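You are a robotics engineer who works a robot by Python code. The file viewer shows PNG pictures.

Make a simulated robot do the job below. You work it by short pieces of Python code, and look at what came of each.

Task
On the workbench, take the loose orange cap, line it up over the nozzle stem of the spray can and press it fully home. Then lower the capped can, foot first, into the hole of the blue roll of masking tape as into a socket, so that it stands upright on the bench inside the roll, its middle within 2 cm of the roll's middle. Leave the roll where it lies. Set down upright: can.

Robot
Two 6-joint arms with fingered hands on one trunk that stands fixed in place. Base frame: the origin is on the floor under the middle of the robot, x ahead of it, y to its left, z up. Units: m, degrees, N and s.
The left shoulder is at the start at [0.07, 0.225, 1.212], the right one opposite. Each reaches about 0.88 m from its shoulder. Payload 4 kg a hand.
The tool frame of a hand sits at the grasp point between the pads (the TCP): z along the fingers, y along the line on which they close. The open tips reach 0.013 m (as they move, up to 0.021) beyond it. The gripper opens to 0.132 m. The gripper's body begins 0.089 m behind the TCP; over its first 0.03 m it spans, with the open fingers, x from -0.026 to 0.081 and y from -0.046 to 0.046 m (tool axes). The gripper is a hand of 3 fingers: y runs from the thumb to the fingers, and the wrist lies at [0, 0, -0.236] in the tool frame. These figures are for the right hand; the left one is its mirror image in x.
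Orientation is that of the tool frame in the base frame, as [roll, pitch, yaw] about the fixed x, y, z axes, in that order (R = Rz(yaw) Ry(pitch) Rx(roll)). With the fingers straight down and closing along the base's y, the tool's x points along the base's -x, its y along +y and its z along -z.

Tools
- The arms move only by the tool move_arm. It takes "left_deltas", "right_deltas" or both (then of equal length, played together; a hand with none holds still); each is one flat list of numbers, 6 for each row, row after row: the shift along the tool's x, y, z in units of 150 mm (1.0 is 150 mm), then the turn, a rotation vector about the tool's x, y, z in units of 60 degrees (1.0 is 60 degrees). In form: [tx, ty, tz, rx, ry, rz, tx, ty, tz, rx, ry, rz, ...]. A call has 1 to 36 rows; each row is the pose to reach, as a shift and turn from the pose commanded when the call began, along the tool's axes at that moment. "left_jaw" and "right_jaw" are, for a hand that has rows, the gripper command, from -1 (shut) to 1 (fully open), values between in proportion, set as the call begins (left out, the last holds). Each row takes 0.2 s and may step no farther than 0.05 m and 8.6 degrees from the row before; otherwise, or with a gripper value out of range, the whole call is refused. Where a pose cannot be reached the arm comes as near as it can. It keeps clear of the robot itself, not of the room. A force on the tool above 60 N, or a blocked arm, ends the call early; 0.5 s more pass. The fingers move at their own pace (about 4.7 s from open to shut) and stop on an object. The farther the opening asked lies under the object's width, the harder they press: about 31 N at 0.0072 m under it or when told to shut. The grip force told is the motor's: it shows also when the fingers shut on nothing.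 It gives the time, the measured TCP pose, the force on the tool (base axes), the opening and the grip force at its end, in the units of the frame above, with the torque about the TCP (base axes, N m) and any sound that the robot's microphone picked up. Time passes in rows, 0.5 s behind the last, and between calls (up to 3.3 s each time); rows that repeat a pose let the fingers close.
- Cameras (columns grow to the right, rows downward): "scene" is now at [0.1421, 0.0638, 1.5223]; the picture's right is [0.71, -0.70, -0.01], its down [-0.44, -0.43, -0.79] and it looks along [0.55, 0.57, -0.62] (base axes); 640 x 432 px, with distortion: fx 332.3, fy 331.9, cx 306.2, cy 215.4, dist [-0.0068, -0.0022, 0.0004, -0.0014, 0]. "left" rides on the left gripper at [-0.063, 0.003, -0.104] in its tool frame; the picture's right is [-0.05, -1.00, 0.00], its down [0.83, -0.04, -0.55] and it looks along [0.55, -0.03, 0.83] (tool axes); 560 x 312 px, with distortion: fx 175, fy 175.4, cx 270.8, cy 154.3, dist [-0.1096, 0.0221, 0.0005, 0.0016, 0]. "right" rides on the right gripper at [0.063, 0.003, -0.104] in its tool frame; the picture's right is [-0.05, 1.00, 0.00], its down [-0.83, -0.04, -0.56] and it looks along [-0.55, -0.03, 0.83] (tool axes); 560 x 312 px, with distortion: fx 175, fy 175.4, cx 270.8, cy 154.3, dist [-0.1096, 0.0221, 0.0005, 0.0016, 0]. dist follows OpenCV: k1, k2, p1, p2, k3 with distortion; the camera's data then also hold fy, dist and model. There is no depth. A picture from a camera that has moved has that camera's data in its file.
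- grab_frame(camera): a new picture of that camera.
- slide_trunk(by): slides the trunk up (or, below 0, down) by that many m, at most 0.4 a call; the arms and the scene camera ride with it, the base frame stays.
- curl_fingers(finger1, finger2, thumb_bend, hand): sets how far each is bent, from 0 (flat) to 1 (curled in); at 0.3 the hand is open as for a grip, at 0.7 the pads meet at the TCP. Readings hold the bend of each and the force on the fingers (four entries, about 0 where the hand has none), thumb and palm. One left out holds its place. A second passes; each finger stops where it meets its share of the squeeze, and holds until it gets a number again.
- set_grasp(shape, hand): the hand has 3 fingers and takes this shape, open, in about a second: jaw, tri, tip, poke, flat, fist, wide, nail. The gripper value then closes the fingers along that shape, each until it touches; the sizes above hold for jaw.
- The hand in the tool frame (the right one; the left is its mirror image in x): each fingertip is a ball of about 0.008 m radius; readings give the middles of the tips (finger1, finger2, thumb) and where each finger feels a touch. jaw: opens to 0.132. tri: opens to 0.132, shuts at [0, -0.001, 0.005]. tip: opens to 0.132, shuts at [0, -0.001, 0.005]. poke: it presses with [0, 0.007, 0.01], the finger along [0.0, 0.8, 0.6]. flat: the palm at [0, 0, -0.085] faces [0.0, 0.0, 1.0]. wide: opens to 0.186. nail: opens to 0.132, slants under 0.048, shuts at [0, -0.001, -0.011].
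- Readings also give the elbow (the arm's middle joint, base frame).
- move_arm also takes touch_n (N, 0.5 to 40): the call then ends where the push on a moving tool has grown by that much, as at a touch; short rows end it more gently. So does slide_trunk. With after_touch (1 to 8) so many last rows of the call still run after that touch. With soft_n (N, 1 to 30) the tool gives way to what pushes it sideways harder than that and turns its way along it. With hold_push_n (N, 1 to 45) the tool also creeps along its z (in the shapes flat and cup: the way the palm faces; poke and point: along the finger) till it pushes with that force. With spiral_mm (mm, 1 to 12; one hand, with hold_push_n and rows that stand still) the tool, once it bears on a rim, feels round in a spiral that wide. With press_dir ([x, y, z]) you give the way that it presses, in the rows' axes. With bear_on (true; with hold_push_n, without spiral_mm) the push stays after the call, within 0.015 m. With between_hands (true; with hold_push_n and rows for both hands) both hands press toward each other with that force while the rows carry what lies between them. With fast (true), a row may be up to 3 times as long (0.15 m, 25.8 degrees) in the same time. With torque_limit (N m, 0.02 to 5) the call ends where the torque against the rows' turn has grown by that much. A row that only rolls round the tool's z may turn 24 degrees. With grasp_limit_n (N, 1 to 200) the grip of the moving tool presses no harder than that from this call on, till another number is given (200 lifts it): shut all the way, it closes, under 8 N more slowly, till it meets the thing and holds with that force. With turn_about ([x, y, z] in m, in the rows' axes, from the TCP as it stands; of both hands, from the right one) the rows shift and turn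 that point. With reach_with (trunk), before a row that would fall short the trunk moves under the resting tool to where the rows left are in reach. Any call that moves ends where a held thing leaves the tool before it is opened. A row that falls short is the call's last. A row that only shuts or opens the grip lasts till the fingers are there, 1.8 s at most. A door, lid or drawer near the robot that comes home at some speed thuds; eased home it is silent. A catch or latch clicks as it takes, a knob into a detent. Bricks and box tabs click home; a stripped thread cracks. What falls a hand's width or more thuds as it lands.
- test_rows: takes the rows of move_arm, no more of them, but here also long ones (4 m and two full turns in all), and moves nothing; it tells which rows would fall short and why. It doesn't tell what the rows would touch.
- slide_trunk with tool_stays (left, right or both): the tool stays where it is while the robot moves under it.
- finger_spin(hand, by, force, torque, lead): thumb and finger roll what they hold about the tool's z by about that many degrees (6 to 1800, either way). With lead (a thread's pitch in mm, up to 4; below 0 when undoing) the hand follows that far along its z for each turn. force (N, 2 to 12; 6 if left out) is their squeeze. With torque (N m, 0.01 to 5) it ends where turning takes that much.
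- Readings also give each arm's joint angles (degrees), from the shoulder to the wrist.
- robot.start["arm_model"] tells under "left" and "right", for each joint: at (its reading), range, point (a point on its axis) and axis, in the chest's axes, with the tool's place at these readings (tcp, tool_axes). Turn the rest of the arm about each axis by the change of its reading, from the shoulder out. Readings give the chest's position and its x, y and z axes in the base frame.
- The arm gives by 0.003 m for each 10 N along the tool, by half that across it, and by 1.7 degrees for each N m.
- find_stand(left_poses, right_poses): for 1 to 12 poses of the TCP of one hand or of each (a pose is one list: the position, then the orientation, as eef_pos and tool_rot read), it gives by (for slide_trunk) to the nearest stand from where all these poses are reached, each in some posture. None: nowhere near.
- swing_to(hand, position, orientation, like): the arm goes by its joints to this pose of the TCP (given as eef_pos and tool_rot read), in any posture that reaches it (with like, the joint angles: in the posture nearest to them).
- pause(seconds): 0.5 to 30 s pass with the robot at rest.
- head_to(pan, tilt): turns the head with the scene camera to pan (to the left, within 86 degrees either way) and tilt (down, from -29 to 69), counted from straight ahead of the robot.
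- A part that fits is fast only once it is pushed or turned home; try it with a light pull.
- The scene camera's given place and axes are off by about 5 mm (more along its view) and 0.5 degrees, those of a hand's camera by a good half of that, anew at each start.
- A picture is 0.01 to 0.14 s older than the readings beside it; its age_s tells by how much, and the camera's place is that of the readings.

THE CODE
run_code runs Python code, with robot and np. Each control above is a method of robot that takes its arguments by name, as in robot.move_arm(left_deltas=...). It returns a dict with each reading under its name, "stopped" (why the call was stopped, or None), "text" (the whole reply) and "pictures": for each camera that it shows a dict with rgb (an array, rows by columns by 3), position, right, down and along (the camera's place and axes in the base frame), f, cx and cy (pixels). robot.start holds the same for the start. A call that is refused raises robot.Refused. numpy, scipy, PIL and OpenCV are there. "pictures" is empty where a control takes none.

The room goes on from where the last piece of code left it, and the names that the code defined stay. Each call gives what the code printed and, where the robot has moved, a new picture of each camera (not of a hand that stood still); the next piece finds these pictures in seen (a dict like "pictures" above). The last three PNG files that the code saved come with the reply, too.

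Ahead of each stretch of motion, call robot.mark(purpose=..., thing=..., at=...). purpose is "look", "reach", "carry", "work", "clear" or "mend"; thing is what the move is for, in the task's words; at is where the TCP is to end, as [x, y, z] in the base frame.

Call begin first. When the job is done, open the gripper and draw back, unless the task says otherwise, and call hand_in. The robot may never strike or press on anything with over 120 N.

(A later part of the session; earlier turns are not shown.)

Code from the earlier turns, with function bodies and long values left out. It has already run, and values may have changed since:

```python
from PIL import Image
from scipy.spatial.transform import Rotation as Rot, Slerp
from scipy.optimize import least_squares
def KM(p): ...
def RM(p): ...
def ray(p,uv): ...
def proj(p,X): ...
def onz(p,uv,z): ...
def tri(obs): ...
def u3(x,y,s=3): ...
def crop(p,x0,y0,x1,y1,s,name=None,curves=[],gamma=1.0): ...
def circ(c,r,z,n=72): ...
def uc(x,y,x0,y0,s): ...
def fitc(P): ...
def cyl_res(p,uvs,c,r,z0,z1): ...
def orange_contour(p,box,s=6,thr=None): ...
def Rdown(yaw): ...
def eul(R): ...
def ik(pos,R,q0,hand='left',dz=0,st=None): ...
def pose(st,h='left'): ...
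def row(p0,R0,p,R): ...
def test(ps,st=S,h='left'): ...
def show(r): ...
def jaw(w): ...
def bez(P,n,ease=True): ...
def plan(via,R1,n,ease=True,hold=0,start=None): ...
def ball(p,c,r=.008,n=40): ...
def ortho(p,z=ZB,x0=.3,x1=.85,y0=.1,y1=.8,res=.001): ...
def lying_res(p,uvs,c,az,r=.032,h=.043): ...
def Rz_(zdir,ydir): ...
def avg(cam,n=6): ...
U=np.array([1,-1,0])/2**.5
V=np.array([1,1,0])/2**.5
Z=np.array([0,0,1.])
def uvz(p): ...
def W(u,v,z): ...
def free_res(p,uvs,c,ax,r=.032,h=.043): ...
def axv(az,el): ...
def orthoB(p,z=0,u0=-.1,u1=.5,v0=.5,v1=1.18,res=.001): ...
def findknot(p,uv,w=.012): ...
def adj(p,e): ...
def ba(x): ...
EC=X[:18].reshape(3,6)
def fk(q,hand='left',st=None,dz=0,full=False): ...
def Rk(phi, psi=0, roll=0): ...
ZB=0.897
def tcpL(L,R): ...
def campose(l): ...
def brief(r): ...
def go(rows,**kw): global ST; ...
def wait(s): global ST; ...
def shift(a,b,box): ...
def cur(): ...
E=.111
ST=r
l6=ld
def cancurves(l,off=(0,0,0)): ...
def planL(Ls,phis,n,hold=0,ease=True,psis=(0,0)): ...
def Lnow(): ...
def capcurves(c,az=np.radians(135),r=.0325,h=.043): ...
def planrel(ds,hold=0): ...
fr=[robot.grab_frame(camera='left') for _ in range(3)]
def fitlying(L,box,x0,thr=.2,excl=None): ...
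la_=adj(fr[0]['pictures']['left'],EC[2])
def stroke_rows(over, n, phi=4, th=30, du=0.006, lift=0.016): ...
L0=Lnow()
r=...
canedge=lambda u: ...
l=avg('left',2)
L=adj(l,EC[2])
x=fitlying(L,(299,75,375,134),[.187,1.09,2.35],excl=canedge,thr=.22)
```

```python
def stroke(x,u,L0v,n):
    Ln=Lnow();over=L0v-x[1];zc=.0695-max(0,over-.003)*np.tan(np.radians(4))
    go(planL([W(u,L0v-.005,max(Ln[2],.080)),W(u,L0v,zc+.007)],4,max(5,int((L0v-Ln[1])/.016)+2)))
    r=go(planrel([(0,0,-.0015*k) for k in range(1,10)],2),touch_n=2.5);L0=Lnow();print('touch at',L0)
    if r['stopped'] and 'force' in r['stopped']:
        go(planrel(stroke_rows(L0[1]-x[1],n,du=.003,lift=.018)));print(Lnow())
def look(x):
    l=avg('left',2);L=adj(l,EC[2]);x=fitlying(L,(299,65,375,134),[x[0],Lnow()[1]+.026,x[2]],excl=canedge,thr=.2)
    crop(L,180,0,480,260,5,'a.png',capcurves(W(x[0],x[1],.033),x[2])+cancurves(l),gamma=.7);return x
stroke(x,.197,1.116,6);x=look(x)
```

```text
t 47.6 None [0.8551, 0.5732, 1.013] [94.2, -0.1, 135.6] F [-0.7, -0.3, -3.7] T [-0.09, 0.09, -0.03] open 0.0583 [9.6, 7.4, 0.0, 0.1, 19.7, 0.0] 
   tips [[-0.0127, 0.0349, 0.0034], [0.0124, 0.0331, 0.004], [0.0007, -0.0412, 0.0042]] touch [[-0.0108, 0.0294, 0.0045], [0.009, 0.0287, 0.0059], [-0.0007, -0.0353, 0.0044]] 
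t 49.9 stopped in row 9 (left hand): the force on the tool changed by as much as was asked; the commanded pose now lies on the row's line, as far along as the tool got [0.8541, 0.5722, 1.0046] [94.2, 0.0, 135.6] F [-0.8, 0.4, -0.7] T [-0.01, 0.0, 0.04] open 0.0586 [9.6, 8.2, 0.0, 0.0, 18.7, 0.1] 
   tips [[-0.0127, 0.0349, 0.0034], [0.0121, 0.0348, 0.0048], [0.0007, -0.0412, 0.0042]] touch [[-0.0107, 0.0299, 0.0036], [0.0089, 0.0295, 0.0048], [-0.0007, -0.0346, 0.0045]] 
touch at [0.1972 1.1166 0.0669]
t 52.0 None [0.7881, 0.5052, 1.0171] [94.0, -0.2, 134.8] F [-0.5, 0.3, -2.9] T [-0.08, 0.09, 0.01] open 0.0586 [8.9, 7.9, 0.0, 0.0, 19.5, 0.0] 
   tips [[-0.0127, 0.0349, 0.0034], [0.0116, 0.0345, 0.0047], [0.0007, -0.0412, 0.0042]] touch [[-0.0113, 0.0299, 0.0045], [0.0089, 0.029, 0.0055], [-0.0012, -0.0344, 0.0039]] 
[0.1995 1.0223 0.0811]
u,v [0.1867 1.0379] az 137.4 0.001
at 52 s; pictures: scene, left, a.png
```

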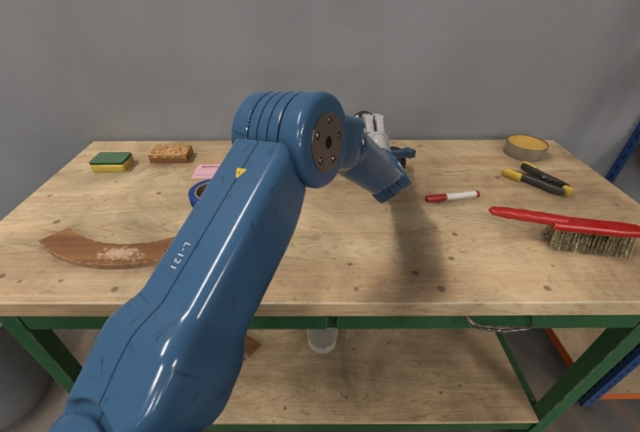

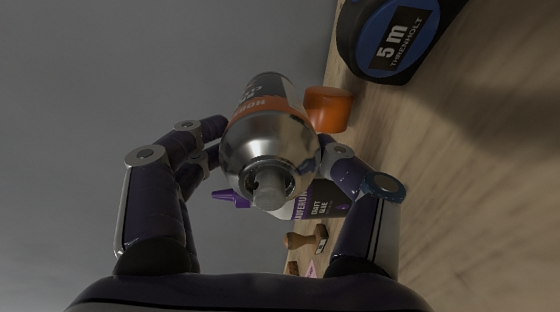

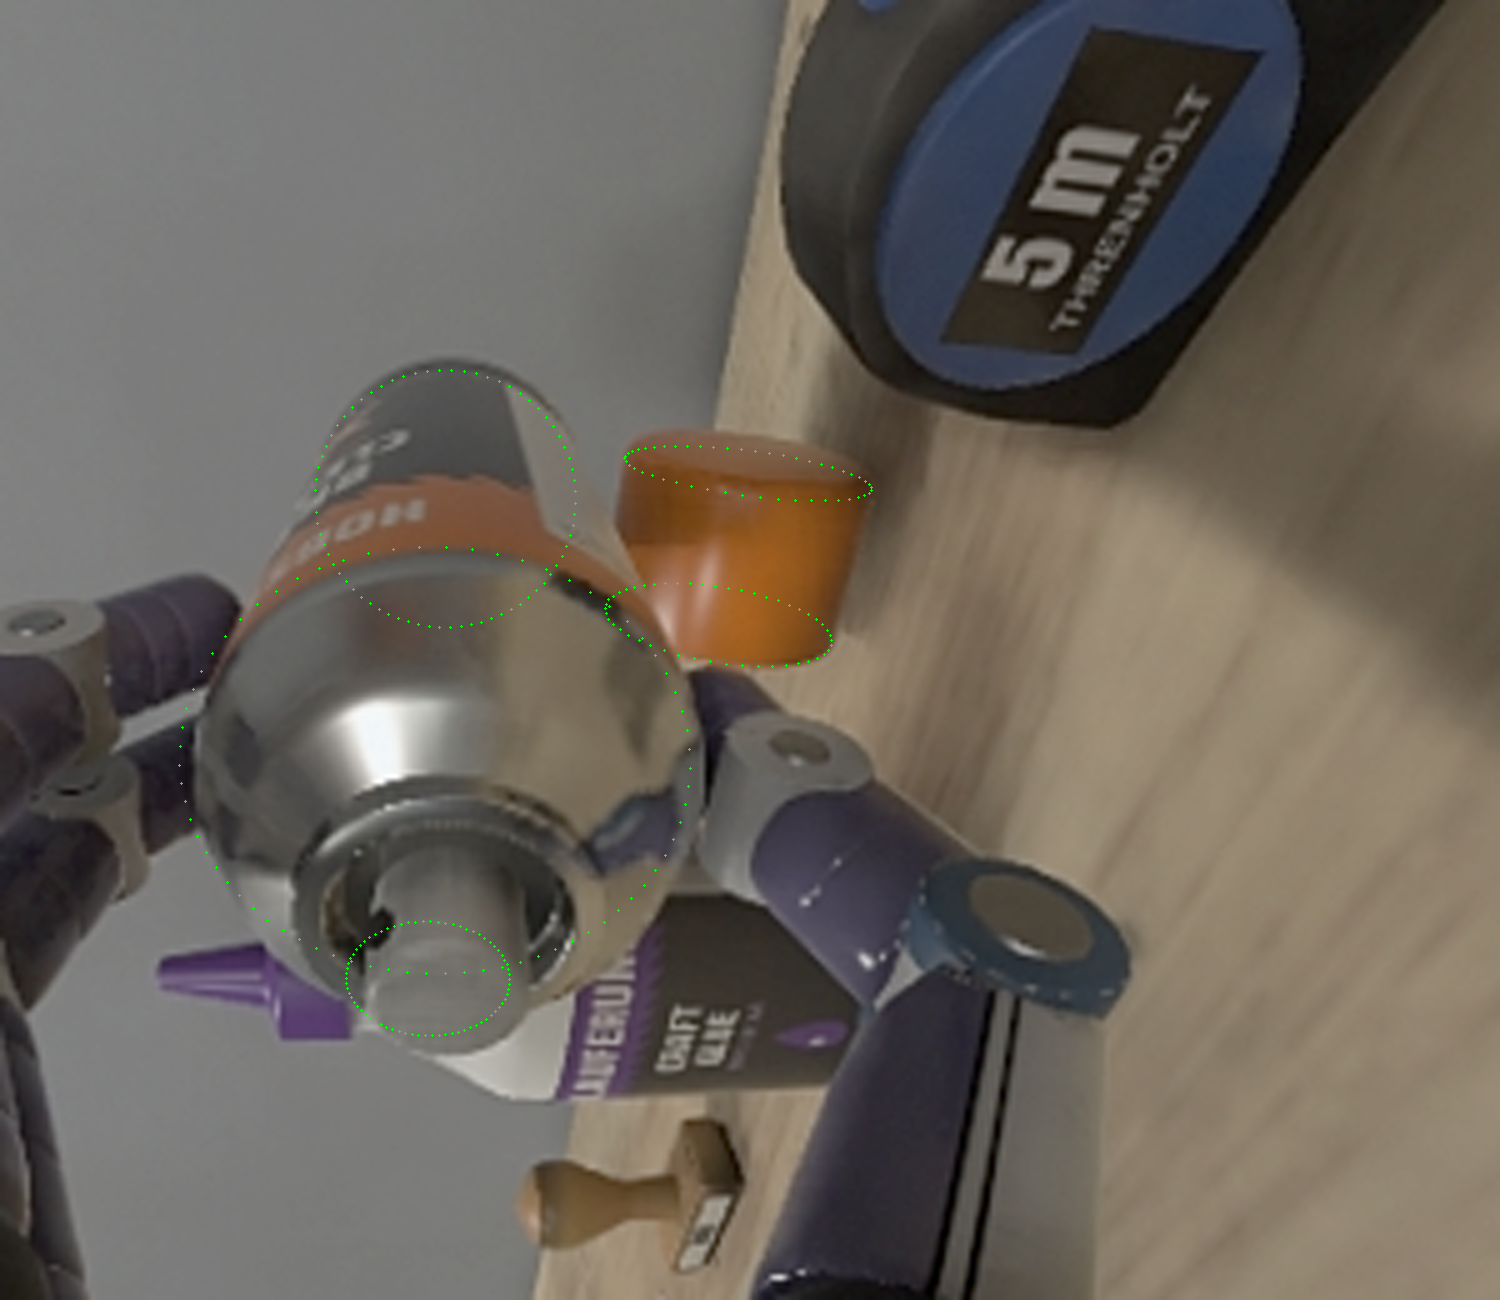

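```python
stroke(x,.197,x[1]+.06,9);x=look(x);print(ST['left_joint angles'])
for phi in (4,10,15,20):
    q=ST['left_joint angles']
    for vv in (.9,.85,.8,.75):
        q,e=ik(tcpL(W(.197,vv,.07),Rk(phi)),Rk(phi),q,dz=-.16);print(phi,vv,q.round(0),round(e,4))
```

```text
t 53.7 None [0.8424, 0.5606, 1.0098] [94.4, 0.3, 135.2] F [0.0, 0.5, -3.5] T [-0.08, 0.07, -0.05] open 0.0586 [9.0, 7.8, 0.0, 0.0, 19.5, 0.0] 
   tips [[-0.0127, 0.0349, 0.0034], [0.0116, 0.0345, 0.0047], [0.0007, -0.0412, 0.0042]] touch [[-0.0111, 0.0303, 0.0038], [0.0097, 0.029, 0.0051], [-0.0014, -0.0352, 0.0041]] 
t 55.8 stopped in row 8 (left hand): the force on the tool changed by as much as was asked; the commanded pose now lies on the row's line, as far along as the tool got [0.841, 0.5604, 1.0025] [94.2, 0.3, 135.2] F [0.4, -0.2, -1.4] T [-0.04, 0.01, -0.04] open 0.0586 [9.3, 8.4, 0.0, 0.0, 18.6, 0.0] 
   tips [[-0.0127, 0.0349, 0.0034], [0.0116, 0.0345, 0.0047], [0.0007, -0.0412, 0.0042]] touch [[-0.01, 0.0303, 0.0038], [0.0088, 0.0306, 0.0054], [-0.0012, -0.0352, 0.0039]] 
touch at [0.1973 1.0983 0.0654]
t 58.5 None [0.7256, 0.4419, 1.0189] [94.1, 0.3, 134.7] F [0.5, 0.1, -3.0] T [-0.08, 0.12, 0.03] open 0.0582 [8.7, 8.1, 0.0, 0.0, 18.9, 0.0] 
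   tips [[-0.0125, 0.0353, 0.0049], [0.0116, 0.0345, 0.0047], [0.0007, -0.0412, 0.0042]] touch [[-0.011, 0.0301, 0.0053], [0.0094, 0.0304, 0.0045], [-0.0009, -0.0354, 0.0035]] 
[0.2    0.9335 0.082 ]
u,v [0.1853 0.952 ] az 136.5 0.0009
[137.5, 9.3, 0.0, 96.3, -134.0, -60.0, 147.6]
4 0.9 [ 139.    6.    0.  103. -133.  -64.  152.] 0.0
4 0.85 [ 143.   -2.    0.  111. -128.  -65.  157.] 0.0
4 0.8 [ 146.  -12.    0.  119. -121.  -63.  164.] 0.0
4 0.75 [ 150.  -23.    0.  125. -117.  -58.  170.] 0.0123
10 0.9 [ 143.    7.    0.  101. -127.  -56.  145.] 0.0
10 0.85 [ 147.   -0.    0.  110. -124.  -57.  151.] 0.0
10 0.8 [ 151.  -10.    0.  118. -118.  -55.  157.] 0.0
10 0.75 [ 156.  -23.    0.  124. -112.  -48.  163.] 0.0056
15 0.9 [ 145.    8.    0.   99. -121.  -49.  137.] 0.0
15 0.85 [ 150.    1.    0.  108. -118.  -51.  143.] 0.0
15 0.8 [ 155.   -8.    0.  116. -114.  -49.  149.] 0.0
15 0.75 [ 160.  -22.    0.  123. -107.  -42.  155.] 0.0
20 0.9 [ 147.    9.    0.   96. -113.  -44.  127.] 0.0
20 0.85 [ 152.    3.    0.  106. -111.  -45.  133.] 0.0
20 0.8 [ 157.   -5.    0.  114. -107.  -44.  139.] 0.0
20 0.75 [ 162.  -18.    0.  121. -101.  -38.  144.] 0.0
at 58 s; pictures: scene, left, a.png
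```

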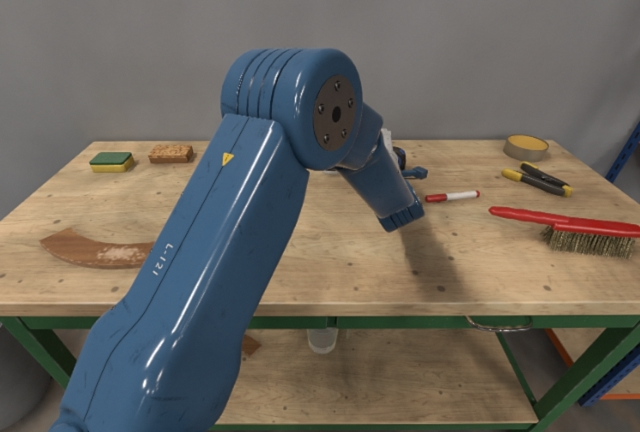

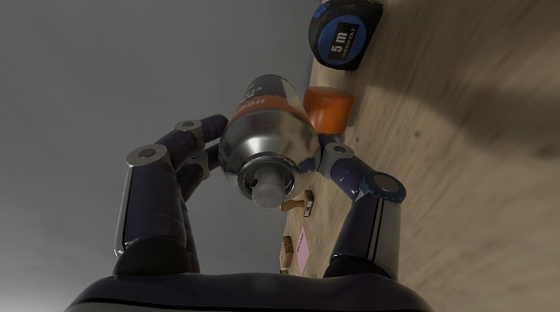

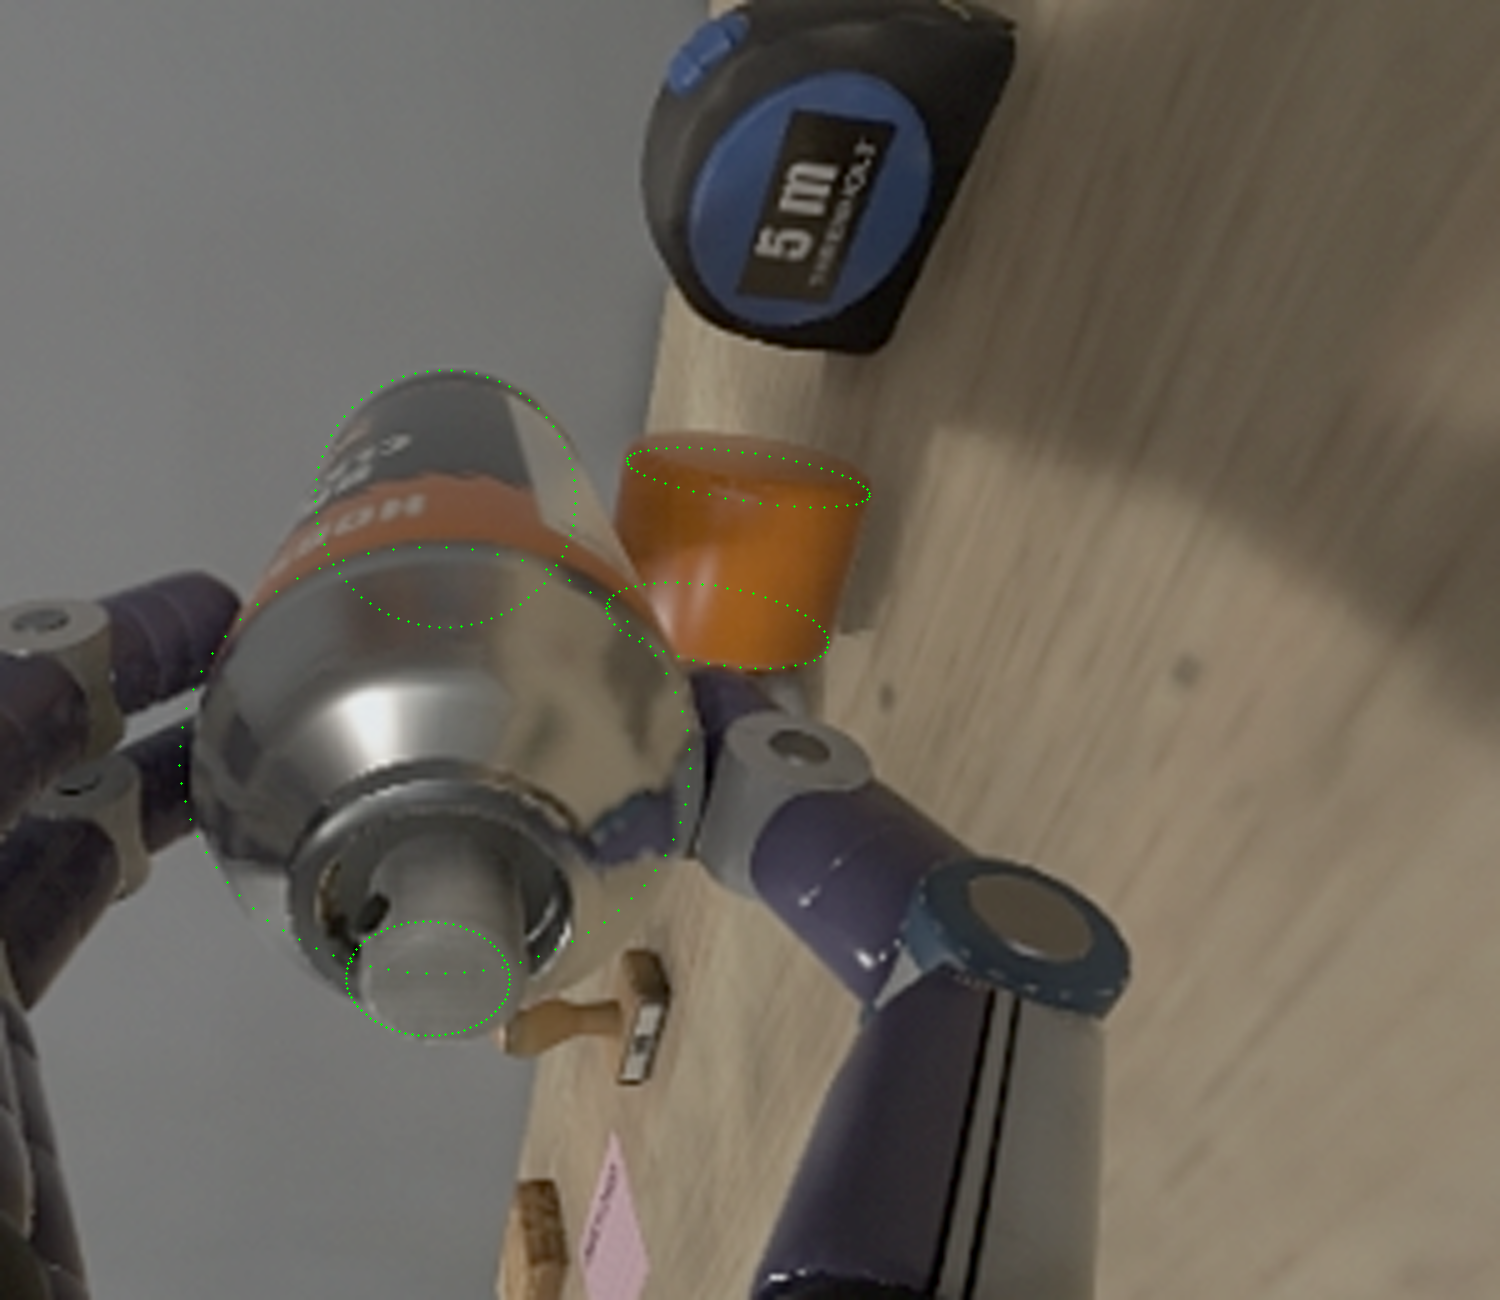

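```python
stroke(x,.197,x[1]+.06,9);x=look(x);print(ST['left_joint angles'])
for vv in (.8,.78,.765): print(test([(tcpL(W(.19,vv,.07),Rk(4)),Rk(4))],st=ST).split('\n')[0])
```

```text
t 60.1 None [0.7791, 0.4998, 1.0098] [93.9, 0.3, 135.2] F [-0.5, -1.4, -3.0] T [-0.08, 0.1, 0.03] open 0.0582 [8.5, 8.0, 0.1, 0.0, 19.0, 0.1] 
   tips [[-0.0125, 0.0353, 0.0049], [0.0116, 0.0345, 0.0047], [0.0007, -0.0412, 0.0042]] touch [[-0.0109, 0.0302, 0.005], [0.009, 0.0297, 0.0052], [-0.0012, -0.0346, 0.0043]] 
t 62.1 stopped in row 7 (left hand): the force on the tool changed by as much as was asked; the commanded pose now lies on the row's line, as far along as the tool got [0.7798, 0.498, 1.0034] [93.7, 0.2, 135.1] F [0.6, -0.7, -1.0] T [-0.02, 0.01, 0.0] open 0.0582 [8.9, 8.6, 0.1, 0.0, 17.8, 0.0] 
   tips [[-0.0125, 0.0353, 0.0049], [0.0116, 0.0345, 0.0047], [0.0007, -0.0412, 0.0042]] touch [[-0.011, 0.0298, 0.0054], [0.0093, 0.0301, 0.0045], [-0.0006, -0.0355, 0.0038]] 
touch at [0.198  1.0113 0.066 ]
t 64.9 None [0.6679, 0.3834, 1.02] [93.9, 0.2, 135.3] F [0.6, -0.6, -2.3] T [-0.07, 0.06, -0.01] open 0.0582 [8.6, 8.0, 0.0, 0.0, 18.9, 0.1] 
   tips [[-0.0125, 0.0353, 0.0049], [0.0116, 0.0345, 0.0047], [0.0007, -0.0412, 0.0042]] touch [[-0.0113, 0.0299, 0.0047], [0.009, 0.0299, 0.0057], [-0.0015, -0.0346, 0.0033]] 
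[0.2    0.8506 0.0832]
u,v [0.19   0.8654] az 134.3 0.0004
[144.2, -2.4, 0.0, 111.1, -126.3, -63.9, 156.2]
every row is in reach
left hand would fall short: row 1 (row 1: the arm would meet the robot's body; short by 0.003 m and 0.0 degrees; the last pose is in reach with the trunk moved by -0.05 m; with reach_with the robot looks for a place from which the rows are in reach)
left hand would fall short: row 1 (row 1: the arm would meet the robot's body; short by 0.019 m and 0.0 degrees; the last pose is in reach with the trunk moved by 0.15 m; with reach_with the robot looks for a place from which the rows are in reach)
at 65 s; pictures: scene, left, a.png
```

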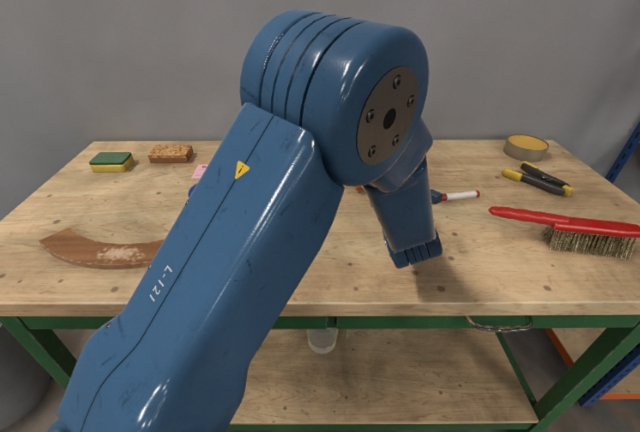

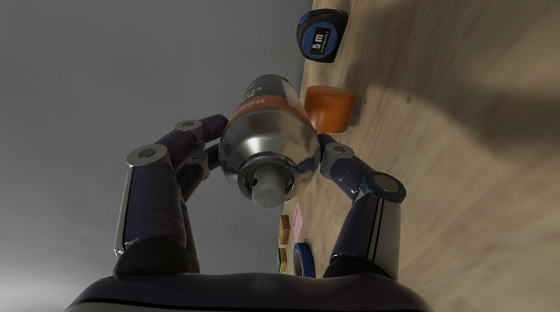

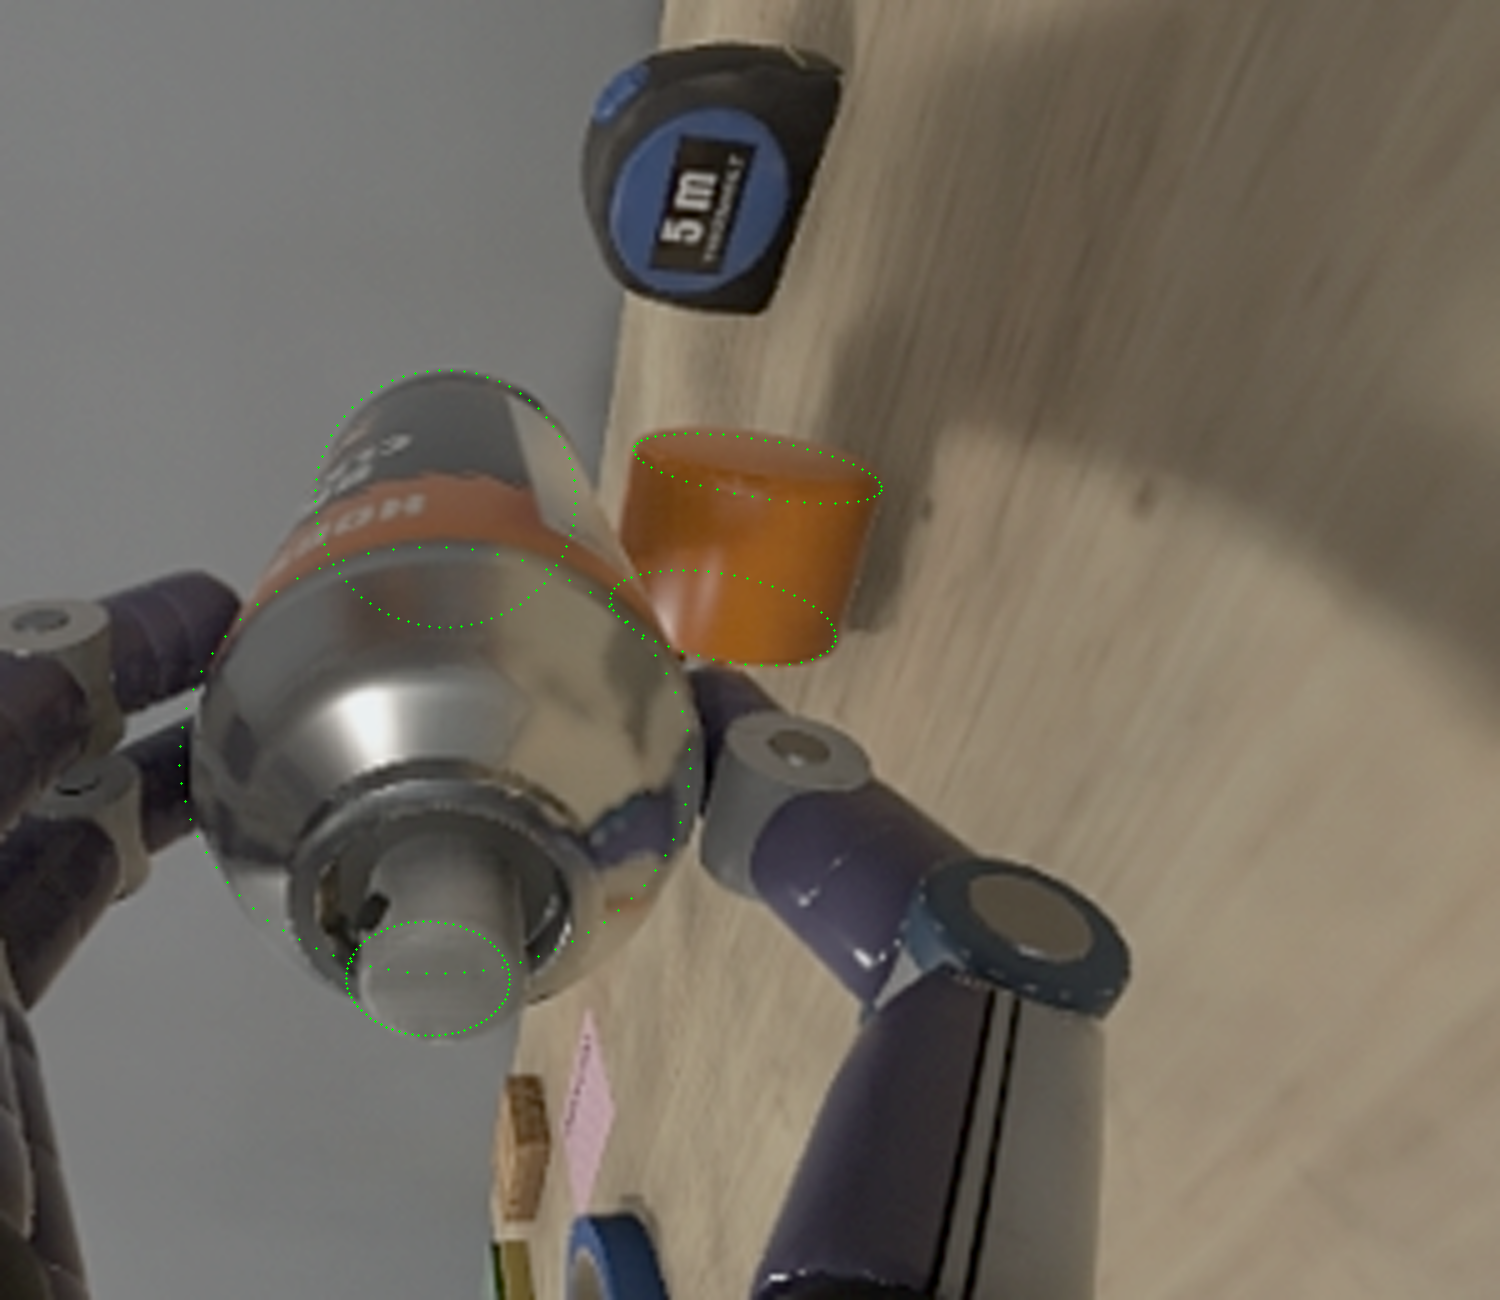

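```python
u_=.195;L0v=x[1]+.06
go(planL([W(u_,L0v-.005,.083),W(u_,L0v,.0725)],4,6))
r=go(planrel([(0,0,-.0015*k) for k in range(1,10)],2),touch_n=2.5);L0=Lnow();print('touch at',L0)
assert r['stopped'] and 'force' in r['stopped']
ds=stroke_rows(L0[1]-x[1],9,du=.003,lift=.018);p0,R0=cur();Lw=p0+R0.apply([0,-.0325,E]);rows=[]
dph=[0]*7+[4,10,17,24]
for d,a in zip(ds,dph):
    R=Rot.from_rotvec(-U*np.radians(a))*R0;rows+=row(p0,R0,tcpL(Lw+d[0]*U+d[1]*V+d[2]*Z,R),R)
print(R.apply([0,0,1.]));rows=[float(a) for a in rows]
t=robot.test_rows(left_deltas=rows)['text'];print(t)
if t.startswith('every') and R.apply([0,0,1.])[2]<-.4: go(rows);print(Lnow())
```

```text
t 66.5 None [0.7171, 0.4394, 1.0095] [94.0, -0.4, 134.9] F [0.2, -0.1, -1.7] T [-0.06, 0.05, 0.02] open 0.0582 [8.6, 8.0, 0.1, 0.0, 19.0, 0.0] 
   tips [[-0.0125, 0.0353, 0.0049], [0.0116, 0.0345, 0.0047], [0.0007, -0.0412, 0.0042]] touch [[-0.0111, 0.0307, 0.005], [0.0096, 0.0304, 0.0043], [-0.0015, -0.0353, 0.0033]] 
t 68.7 stopped in row 8 (left hand): the force on the tool changed by as much as was asked; the commanded pose now lies on the row's line, as far along as the tool got [0.7153, 0.4381, 1.0034] [93.6, -0.3, 134.8] F [0.4, 0.6, -0.3] T [0.04, -0.04, 0.01] open 0.0582 [9.9, 8.7, 0.1, 0.1, 17.7, 0.0] 
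   tips [[-0.0125, 0.0353, 0.0049], [0.0119, 0.0354, 0.0048], [0.0002, -0.0397, 0.0039]] touch [[-0.0109, 0.0295, 0.0049], [0.0088, 0.0303, 0.0056], [-0.0011, -0.0346, 0.0042]] 
touch at [0.1962 0.924  0.0658]
[ 0.6279  0.6251 -0.4636]
every row is in reach
left fingertips at the last pose, as now bent (base frame): [[0.647, 0.348, 1.089], [0.63, 0.365, 1.089], [0.613, 0.331, 1.023]]
t 71.3 None [0.6222, 0.3412, 1.0621] [118.0, -0.2, 134.9] F [-0.5, 0.0, -2.2] T [-0.08, 0.07, 0.03] open 0.0581 [9.4, 7.8, 0.0, 0.1, 19.0, 0.0] 
   tips [[-0.0125, 0.0353, 0.0049], [0.0119, 0.0338, 0.0047], [-0.0007, -0.0408, 0.0036]] touch [[-0.0108, 0.0299, 0.0048], [0.0092, 0.0304, 0.0056], [-0.0015, -0.0354, 0.0042]] 
[0.1982 0.7639 0.084 ]
at 71 s; pictures: scene, left
```

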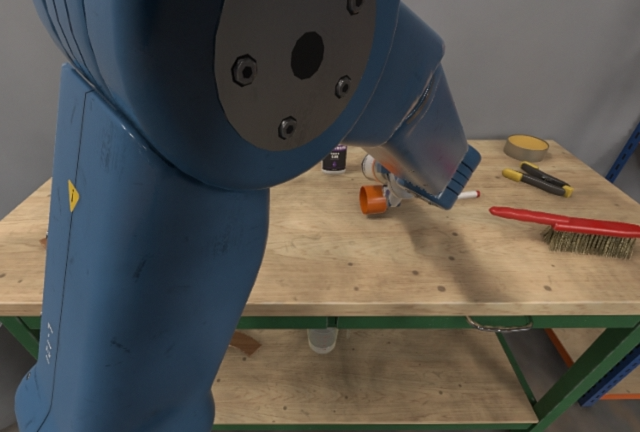

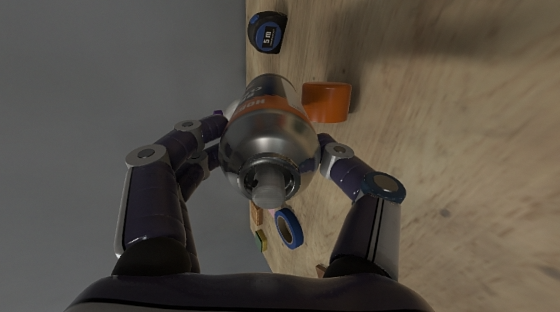

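```python
l=avg('left',2);L=adj(l,EC[2]);x=fitlying(L,(299,65,375,134),[.19,.775,2.35],excl=canedge,thr=.2)
robot.mark(purpose='mend',thing='spray can (stand it back in its place)',at=[float(a) for a in W(.31,.635,E)])
rows=planL([W(.29,.70,.075),W(.31,.6025,.04),W(.31,.6025,.010)],90,14)
t=robot.test_rows(left_deltas=rows)['text'];print(t);assert t.startswith('every')
go(rows);print(Lnow())
r=go(planrel([(0,0,-.002*k) for k in range(1,10)],2),touch_n=3.5);print(Lnow())
```

```text
u,v [0.1958 0.7647] az 143.3 0.0004
every row is in reach
left fingertips at the last pose, as now bent (base frame): [[0.703, 0.246, 1.011], [0.685, 0.263, 1.011], [0.641, 0.201, 1.012]]
t 74.9 None [0.6708, 0.2291, 1.018] [180.0, -0.3, 134.8] F [-0.7, 0.1, -2.3] T [-0.04, 0.03, -0.03] open 0.0581 [10.0, 8.3, 0.1, 0.1, 17.8, 0.0] 
   tips [[-0.0125, 0.0353, 0.0049], [0.0129, 0.0349, 0.0049], [0.0, -0.0407, 0.0039]] touch [[-0.0114, 0.0302, 0.0051], [0.0091, 0.0302, 0.0051], [-0.0014, -0.0347, 0.0039]] 
[0.3097 0.6032 0.0094]
t 76.7 stopped in row 6 (left hand): the force on the tool changed by as much as was asked; the commanded pose now lies on the row's line, as far along as the tool got [0.6681, 0.23, 1.0084] [180.0, -0.4, 134.8] F [-0.4, -0.2, -2.3] T [0.0, -0.02, -0.01] open 0.0581 [9.7, 8.4, 0.0, 0.0, 17.8, 0.1] 
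   tips [[-0.0125, 0.0353, 0.0049], [0.0129, 0.0349, 0.0049], [0.0, -0.0407, 0.0039]] touch [[-0.0105, 0.03, 0.005], [0.0093, 0.0301, 0.0053], [-0.0008, -0.0351, 0.004]] 
[0.3089 0.6017 0.001 ]
at 77 s; pictures: scene, left
```

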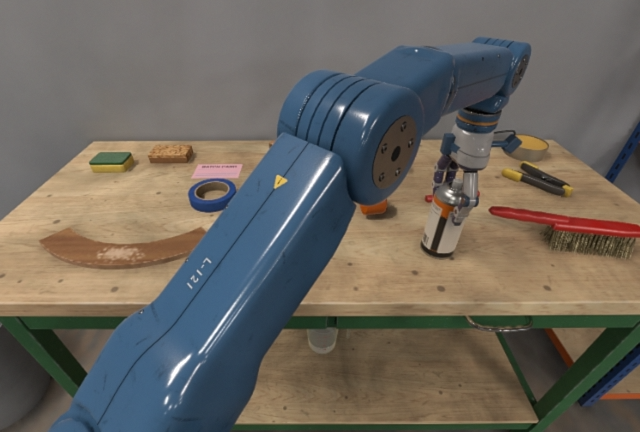

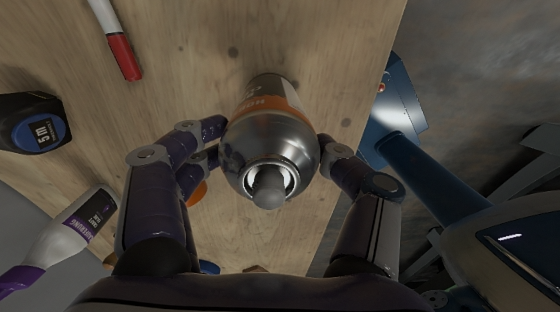

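```python
robot.mark(purpose='mend',thing='spray can (let go)',at=[float(a) for a in W(.31,.635,E+.16)])
r=go(planrel([(0,0,-.0007)],6),left_jaw=jaw(.10))
r=robot.slide_trunk(by=.16);ST=r;brief(r)
l10=avg('left');s10=avg('scene');L10=adj(l10,EC[2]);SC10=adj(s10,EC[0])
crop(L10,170,50,340,200,8,'a.png',capcurves(W(x[0],x[1],.033),x[2]),gamma=.7);
```

```text
t 80.0 None [0.6691, 0.2293, 1.0075] [180.0, -0.4, 134.8] F [-0.1, 0.14, 0.01] T [-0.01, -0.01, 0.05] open 0.0997 [0.1, 0.1, 0.0, 0.0, 0.0, 0.0] 
   tips [[-0.0117, 0.0579, 0.0049], [0.0123, 0.0576, 0.0053], [-0.0003, -0.059, 0.0035]] touch None 
t 82.5 None [0.6699, 0.2309, 1.1669] [-179.9, -0.3, 134.9] F [0.0, 1.2, -1.1] T [0.01, 0.02, 0.0] open 0.0997 [0.0, 0.0, 0.1, 0.0, 0.0, 0.0] 
   tips [[-0.0117, 0.0579, 0.0049], [0.0123, 0.0576, 0.0053], [-0.0003, -0.059, 0.0035]] touch None
at 83 s; pictures: scene, right, left, a.png
```

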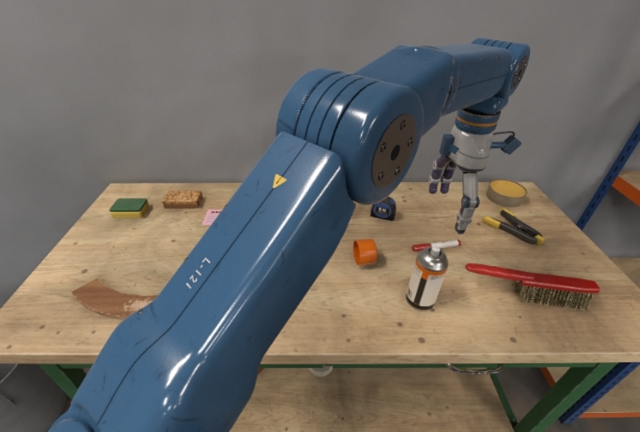

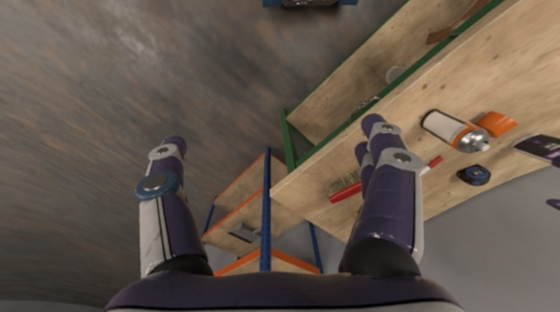

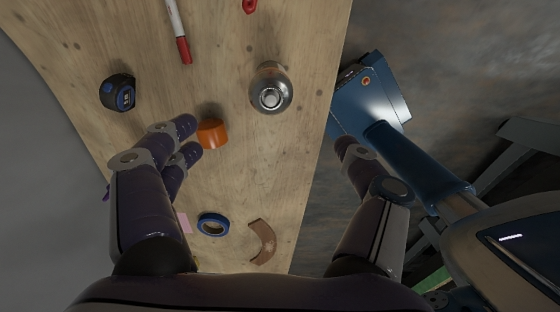

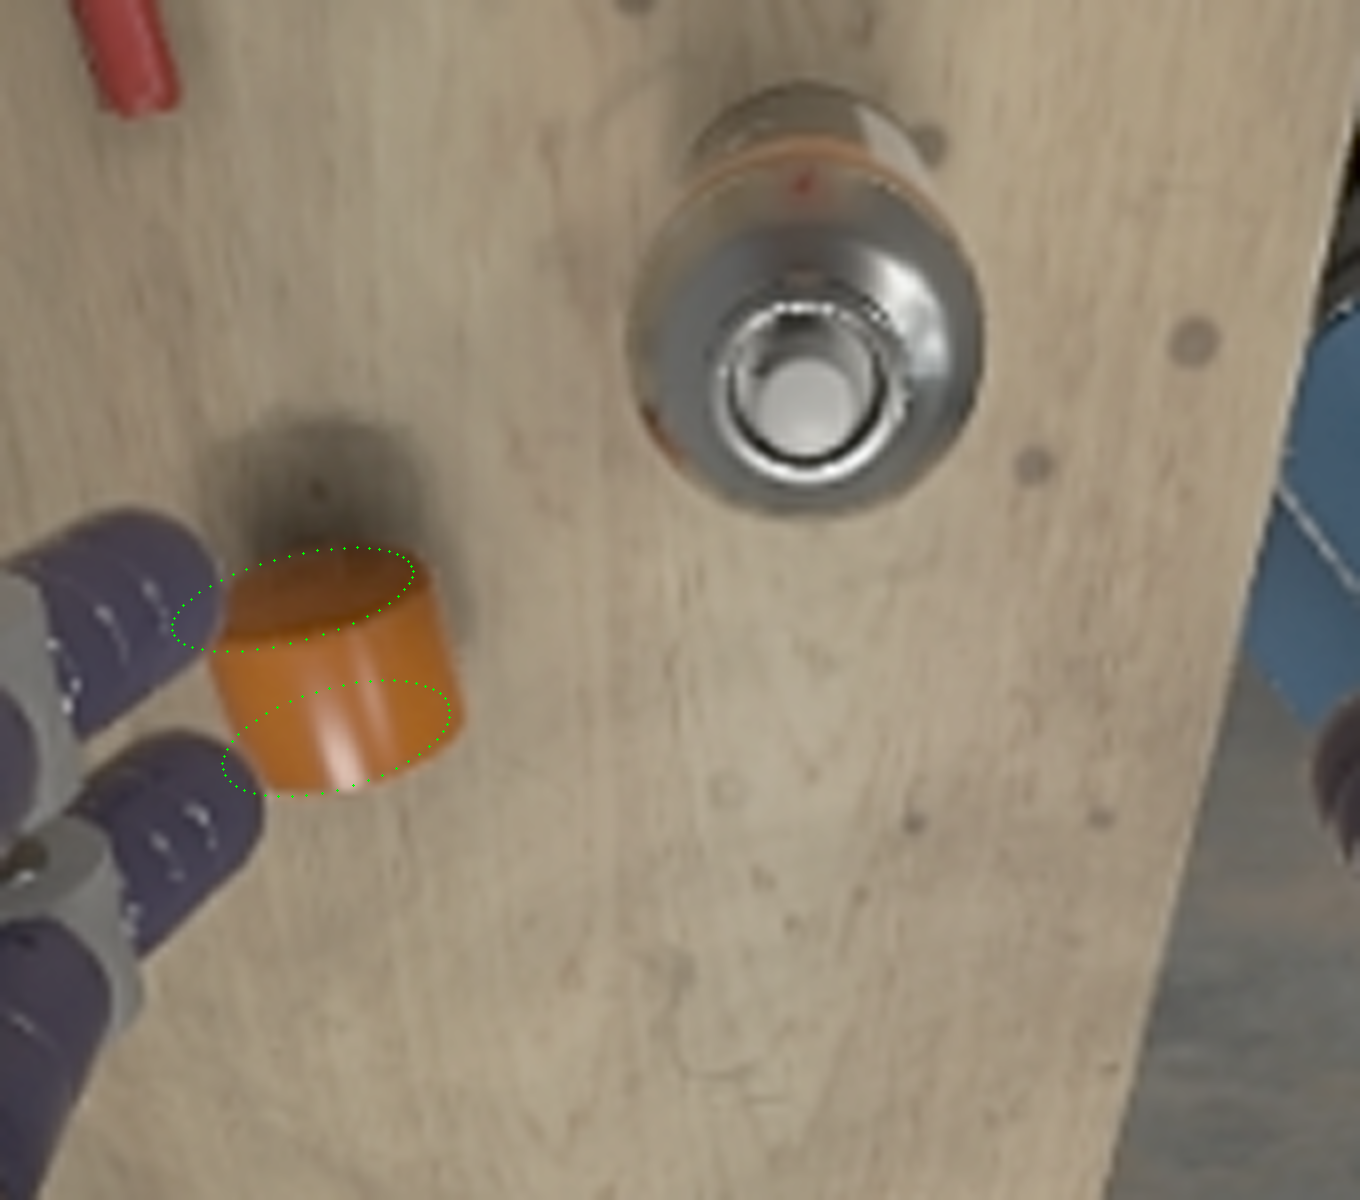

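```python
x=fitlying(L10,(199,110,236,156),x,excl=lambda u:u[0]<204,thr=.2);xs=fitlying(SC10,(345,230,385,272),x)
cc=W(x[0],x[1],0);az=np.radians(143);ax=np.array([np.cos(az),np.sin(az),0]);piv=cc+.022*ax
RG=Rdown(-55);F2=np.array([.0122,.0578,.005])
def ballpos(th):
    t=np.radians(th);a,h=-.052,.055-.008*t
    return piv+ax*(a*np.cos(t)+h*np.sin(t))+Z*(-a*np.sin(t)+h*np.cos(t))
t0=ballpos(0)-.008*ax-RG.apply(F2)
robot.mark(purpose='mend',thing='orange cap (tip it onto its mouth)',at=[float(a) for a in ballpos(54)-RG.apply(F2)])
rows=plan([t0+.21*Z,t0+.12*Z,t0],RG,12,start=cur());t=robot.test_rows(left_deltas=rows)['text'];print(t);assert t.startswith('every')
go(rows);l=avg('left',2);L=adj(l,EC[2])
crop(L,100,60,340,220,6,'a.png',capcurves(W(x[0],x[1],.033),az),gamma=.7);
```

```text
u,v [0.198  0.7607] az 143.2 0.0039
u,v [0.1969 0.7587] az 144.5 0.0006
every row is in reach
left fingertips at the last pose, as now bent (base frame): [[0.723, 0.355, 0.952], [0.71, 0.374, 0.951], [0.621, 0.297, 0.952]]
t 85.4 None [0.6682, 0.3315, 0.9575] [-179.9, 0.3, 125.2] F [-0.3, 0.1, -0.3] T [0.01, 0.0, 0.01] open 0.0997 [0.1, 0.1, 0.0, 0.1, 0.0, 0.1] 
   tips [[-0.0117, 0.0579, 0.0049], [0.0123, 0.0576, 0.0053], [-0.0003, -0.059, 0.0035]] touch None
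at 85 s; pictures: scene, left, a.png
```

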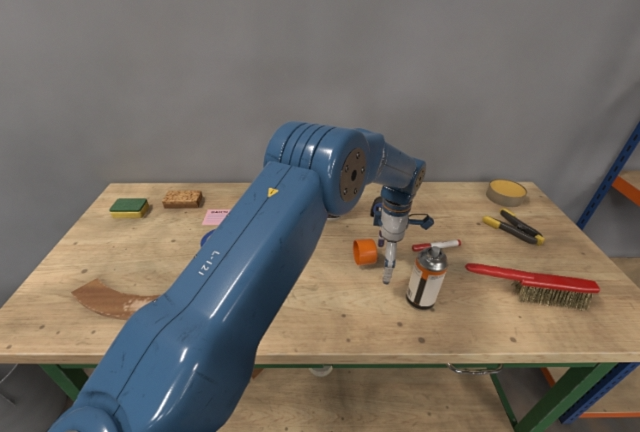

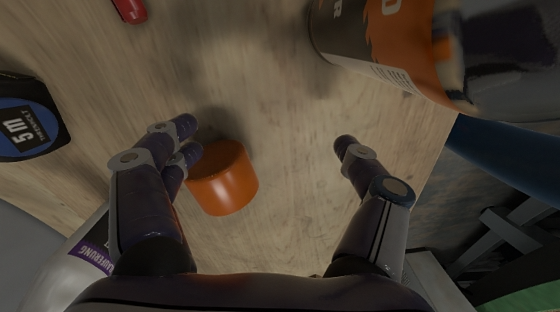

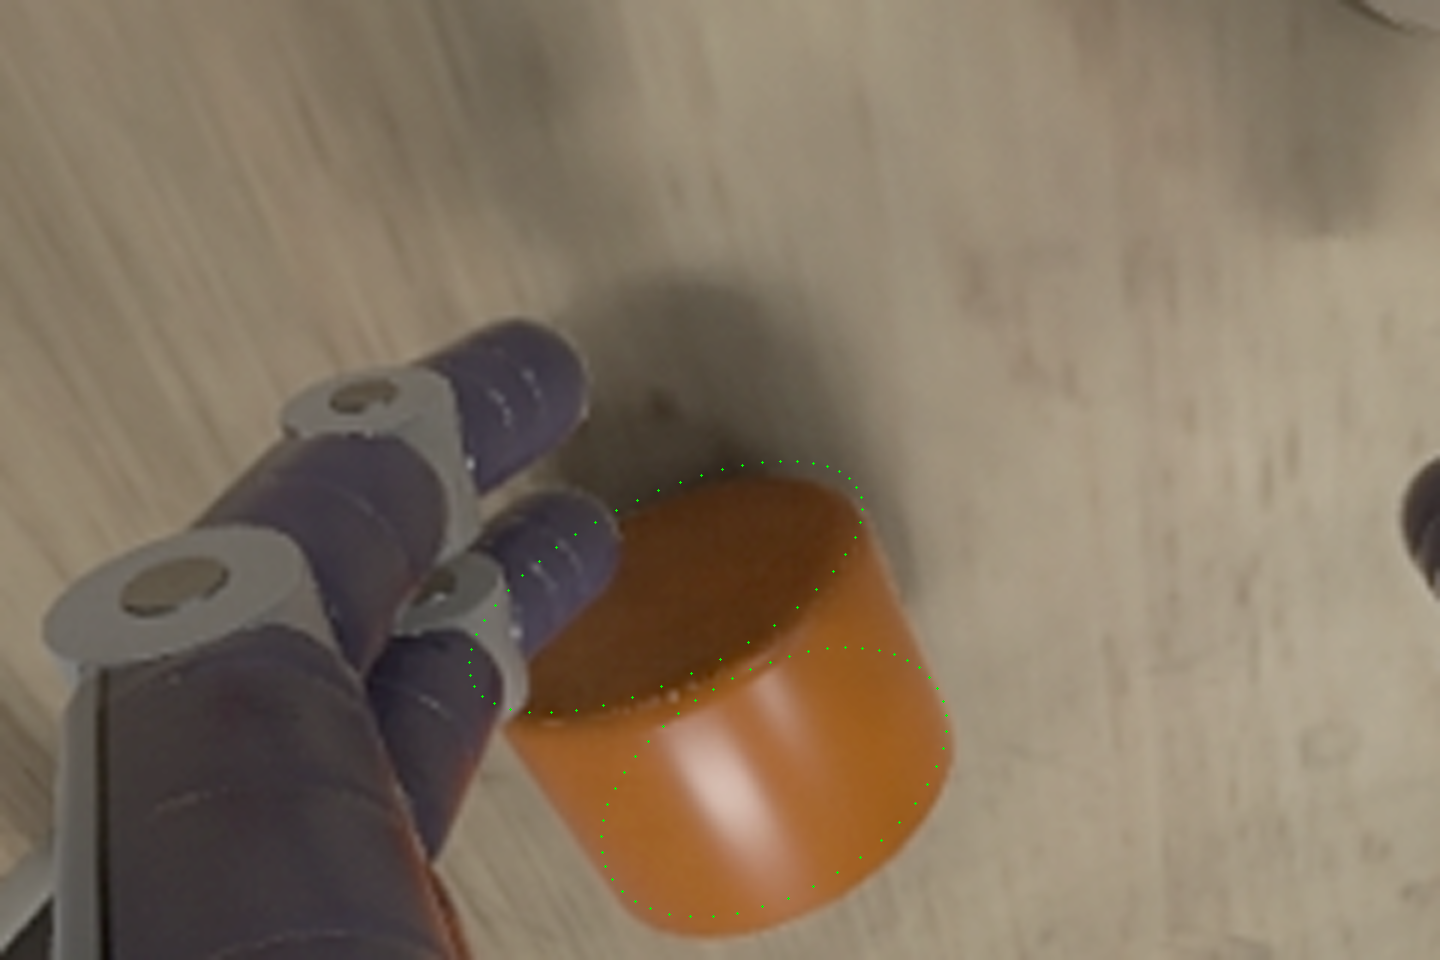

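```python
x=fitlying(L,(182,130,268,222),x,excl=lambda u:u[0]<205 and u[1]<184,thr=.2)
cc=W(x[0],x[1],0);az=np.radians(143.5);ax=np.array([np.cos(az),np.sin(az),0]);piv=cc+.022*ax
p0,R0=cur();rows=[]
for th in [0,4,10,16,22,28,34,39,44,49,54]:
    rows+=row(p0,R0,ballpos(th)-RG.apply(F2),RG)
rows+=row(p0,R0,ballpos(58)+.004*Z-RG.apply(F2),RG)
r=go([float(a) for a in rows],touch_n=5)
```

```text
u,v [0.1944 0.7611] az 142.7 0.0006
t 89.1 None [0.6078, 0.3776, 0.9744] [179.9, 0.0, 124.8] F [-0.2, -0.1, -0.2] T [0.0, 0.0, -0.03] open 0.0997 [0.0, 0.0, 0.0, 0.1, 0.0, 0.0] 
   tips [[-0.0117, 0.0579, 0.0049], [0.0123, 0.0576, 0.0053], [-0.0003, -0.059, 0.0035]] touch None
at 89 s; pictures: scene, left
```

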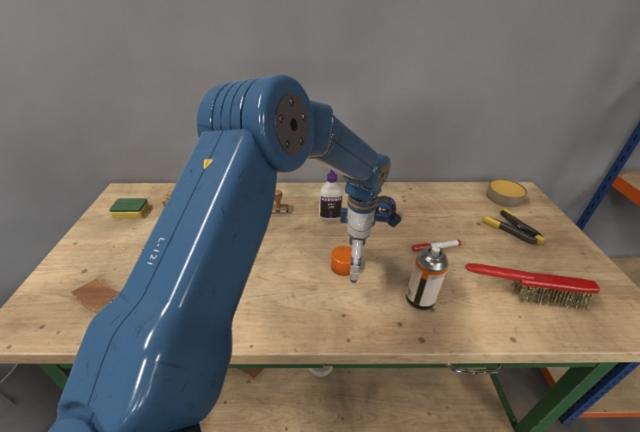

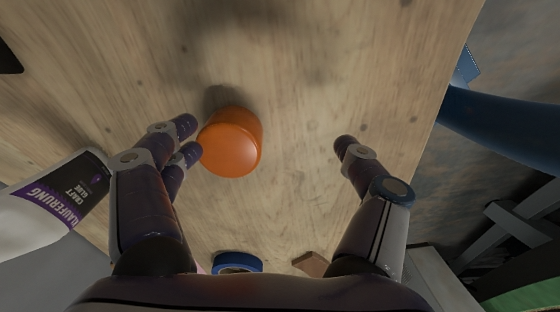

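```python
l11=avg('left');L11=adj(l11,EC[2]);s11=avg('scene');S11=ST
k=[u for u in orange_contour(l11,(192,98,272,186),thr=.19) if not(u[0]<206 and 138<u[1]<163)]
r=least_squares(lambda v:cyl_res(L11,k,v[:2],v[2],ZB,ZB+v[3]),[.62,.42,.032,.043],loss='soft_l1',f_scale=.0003);print(r.x,np.std(r.fun),uvz(np.r_[r.x[:2],ZB]))
CAP=r.x[:2].copy();print(campose(l11)[0],cur()[0])
a=crop(L11,185,90,285,190,9,None,[circ(CAP,r.x[2],ZB),circ(CAP,r.x[2],ZB+r.x[3])],gamma=.7);b=crop(l6,160,55,220,115,15,gamma=.7)
Image.fromarray(np.hstack([a,b])).save('a.png');crop(s10,340,228,390,275,18,'b.png',gamma=.6);
```

```text
[0.6226 0.4216 0.0312 0.0453] 0.0002506111799199615 [0.1422 0.7384 0.    ]
[0.6074 0.3779 0.9742] [0.608  0.3774 0.9742]
at 89 s; pictures: a.png, b.png
```

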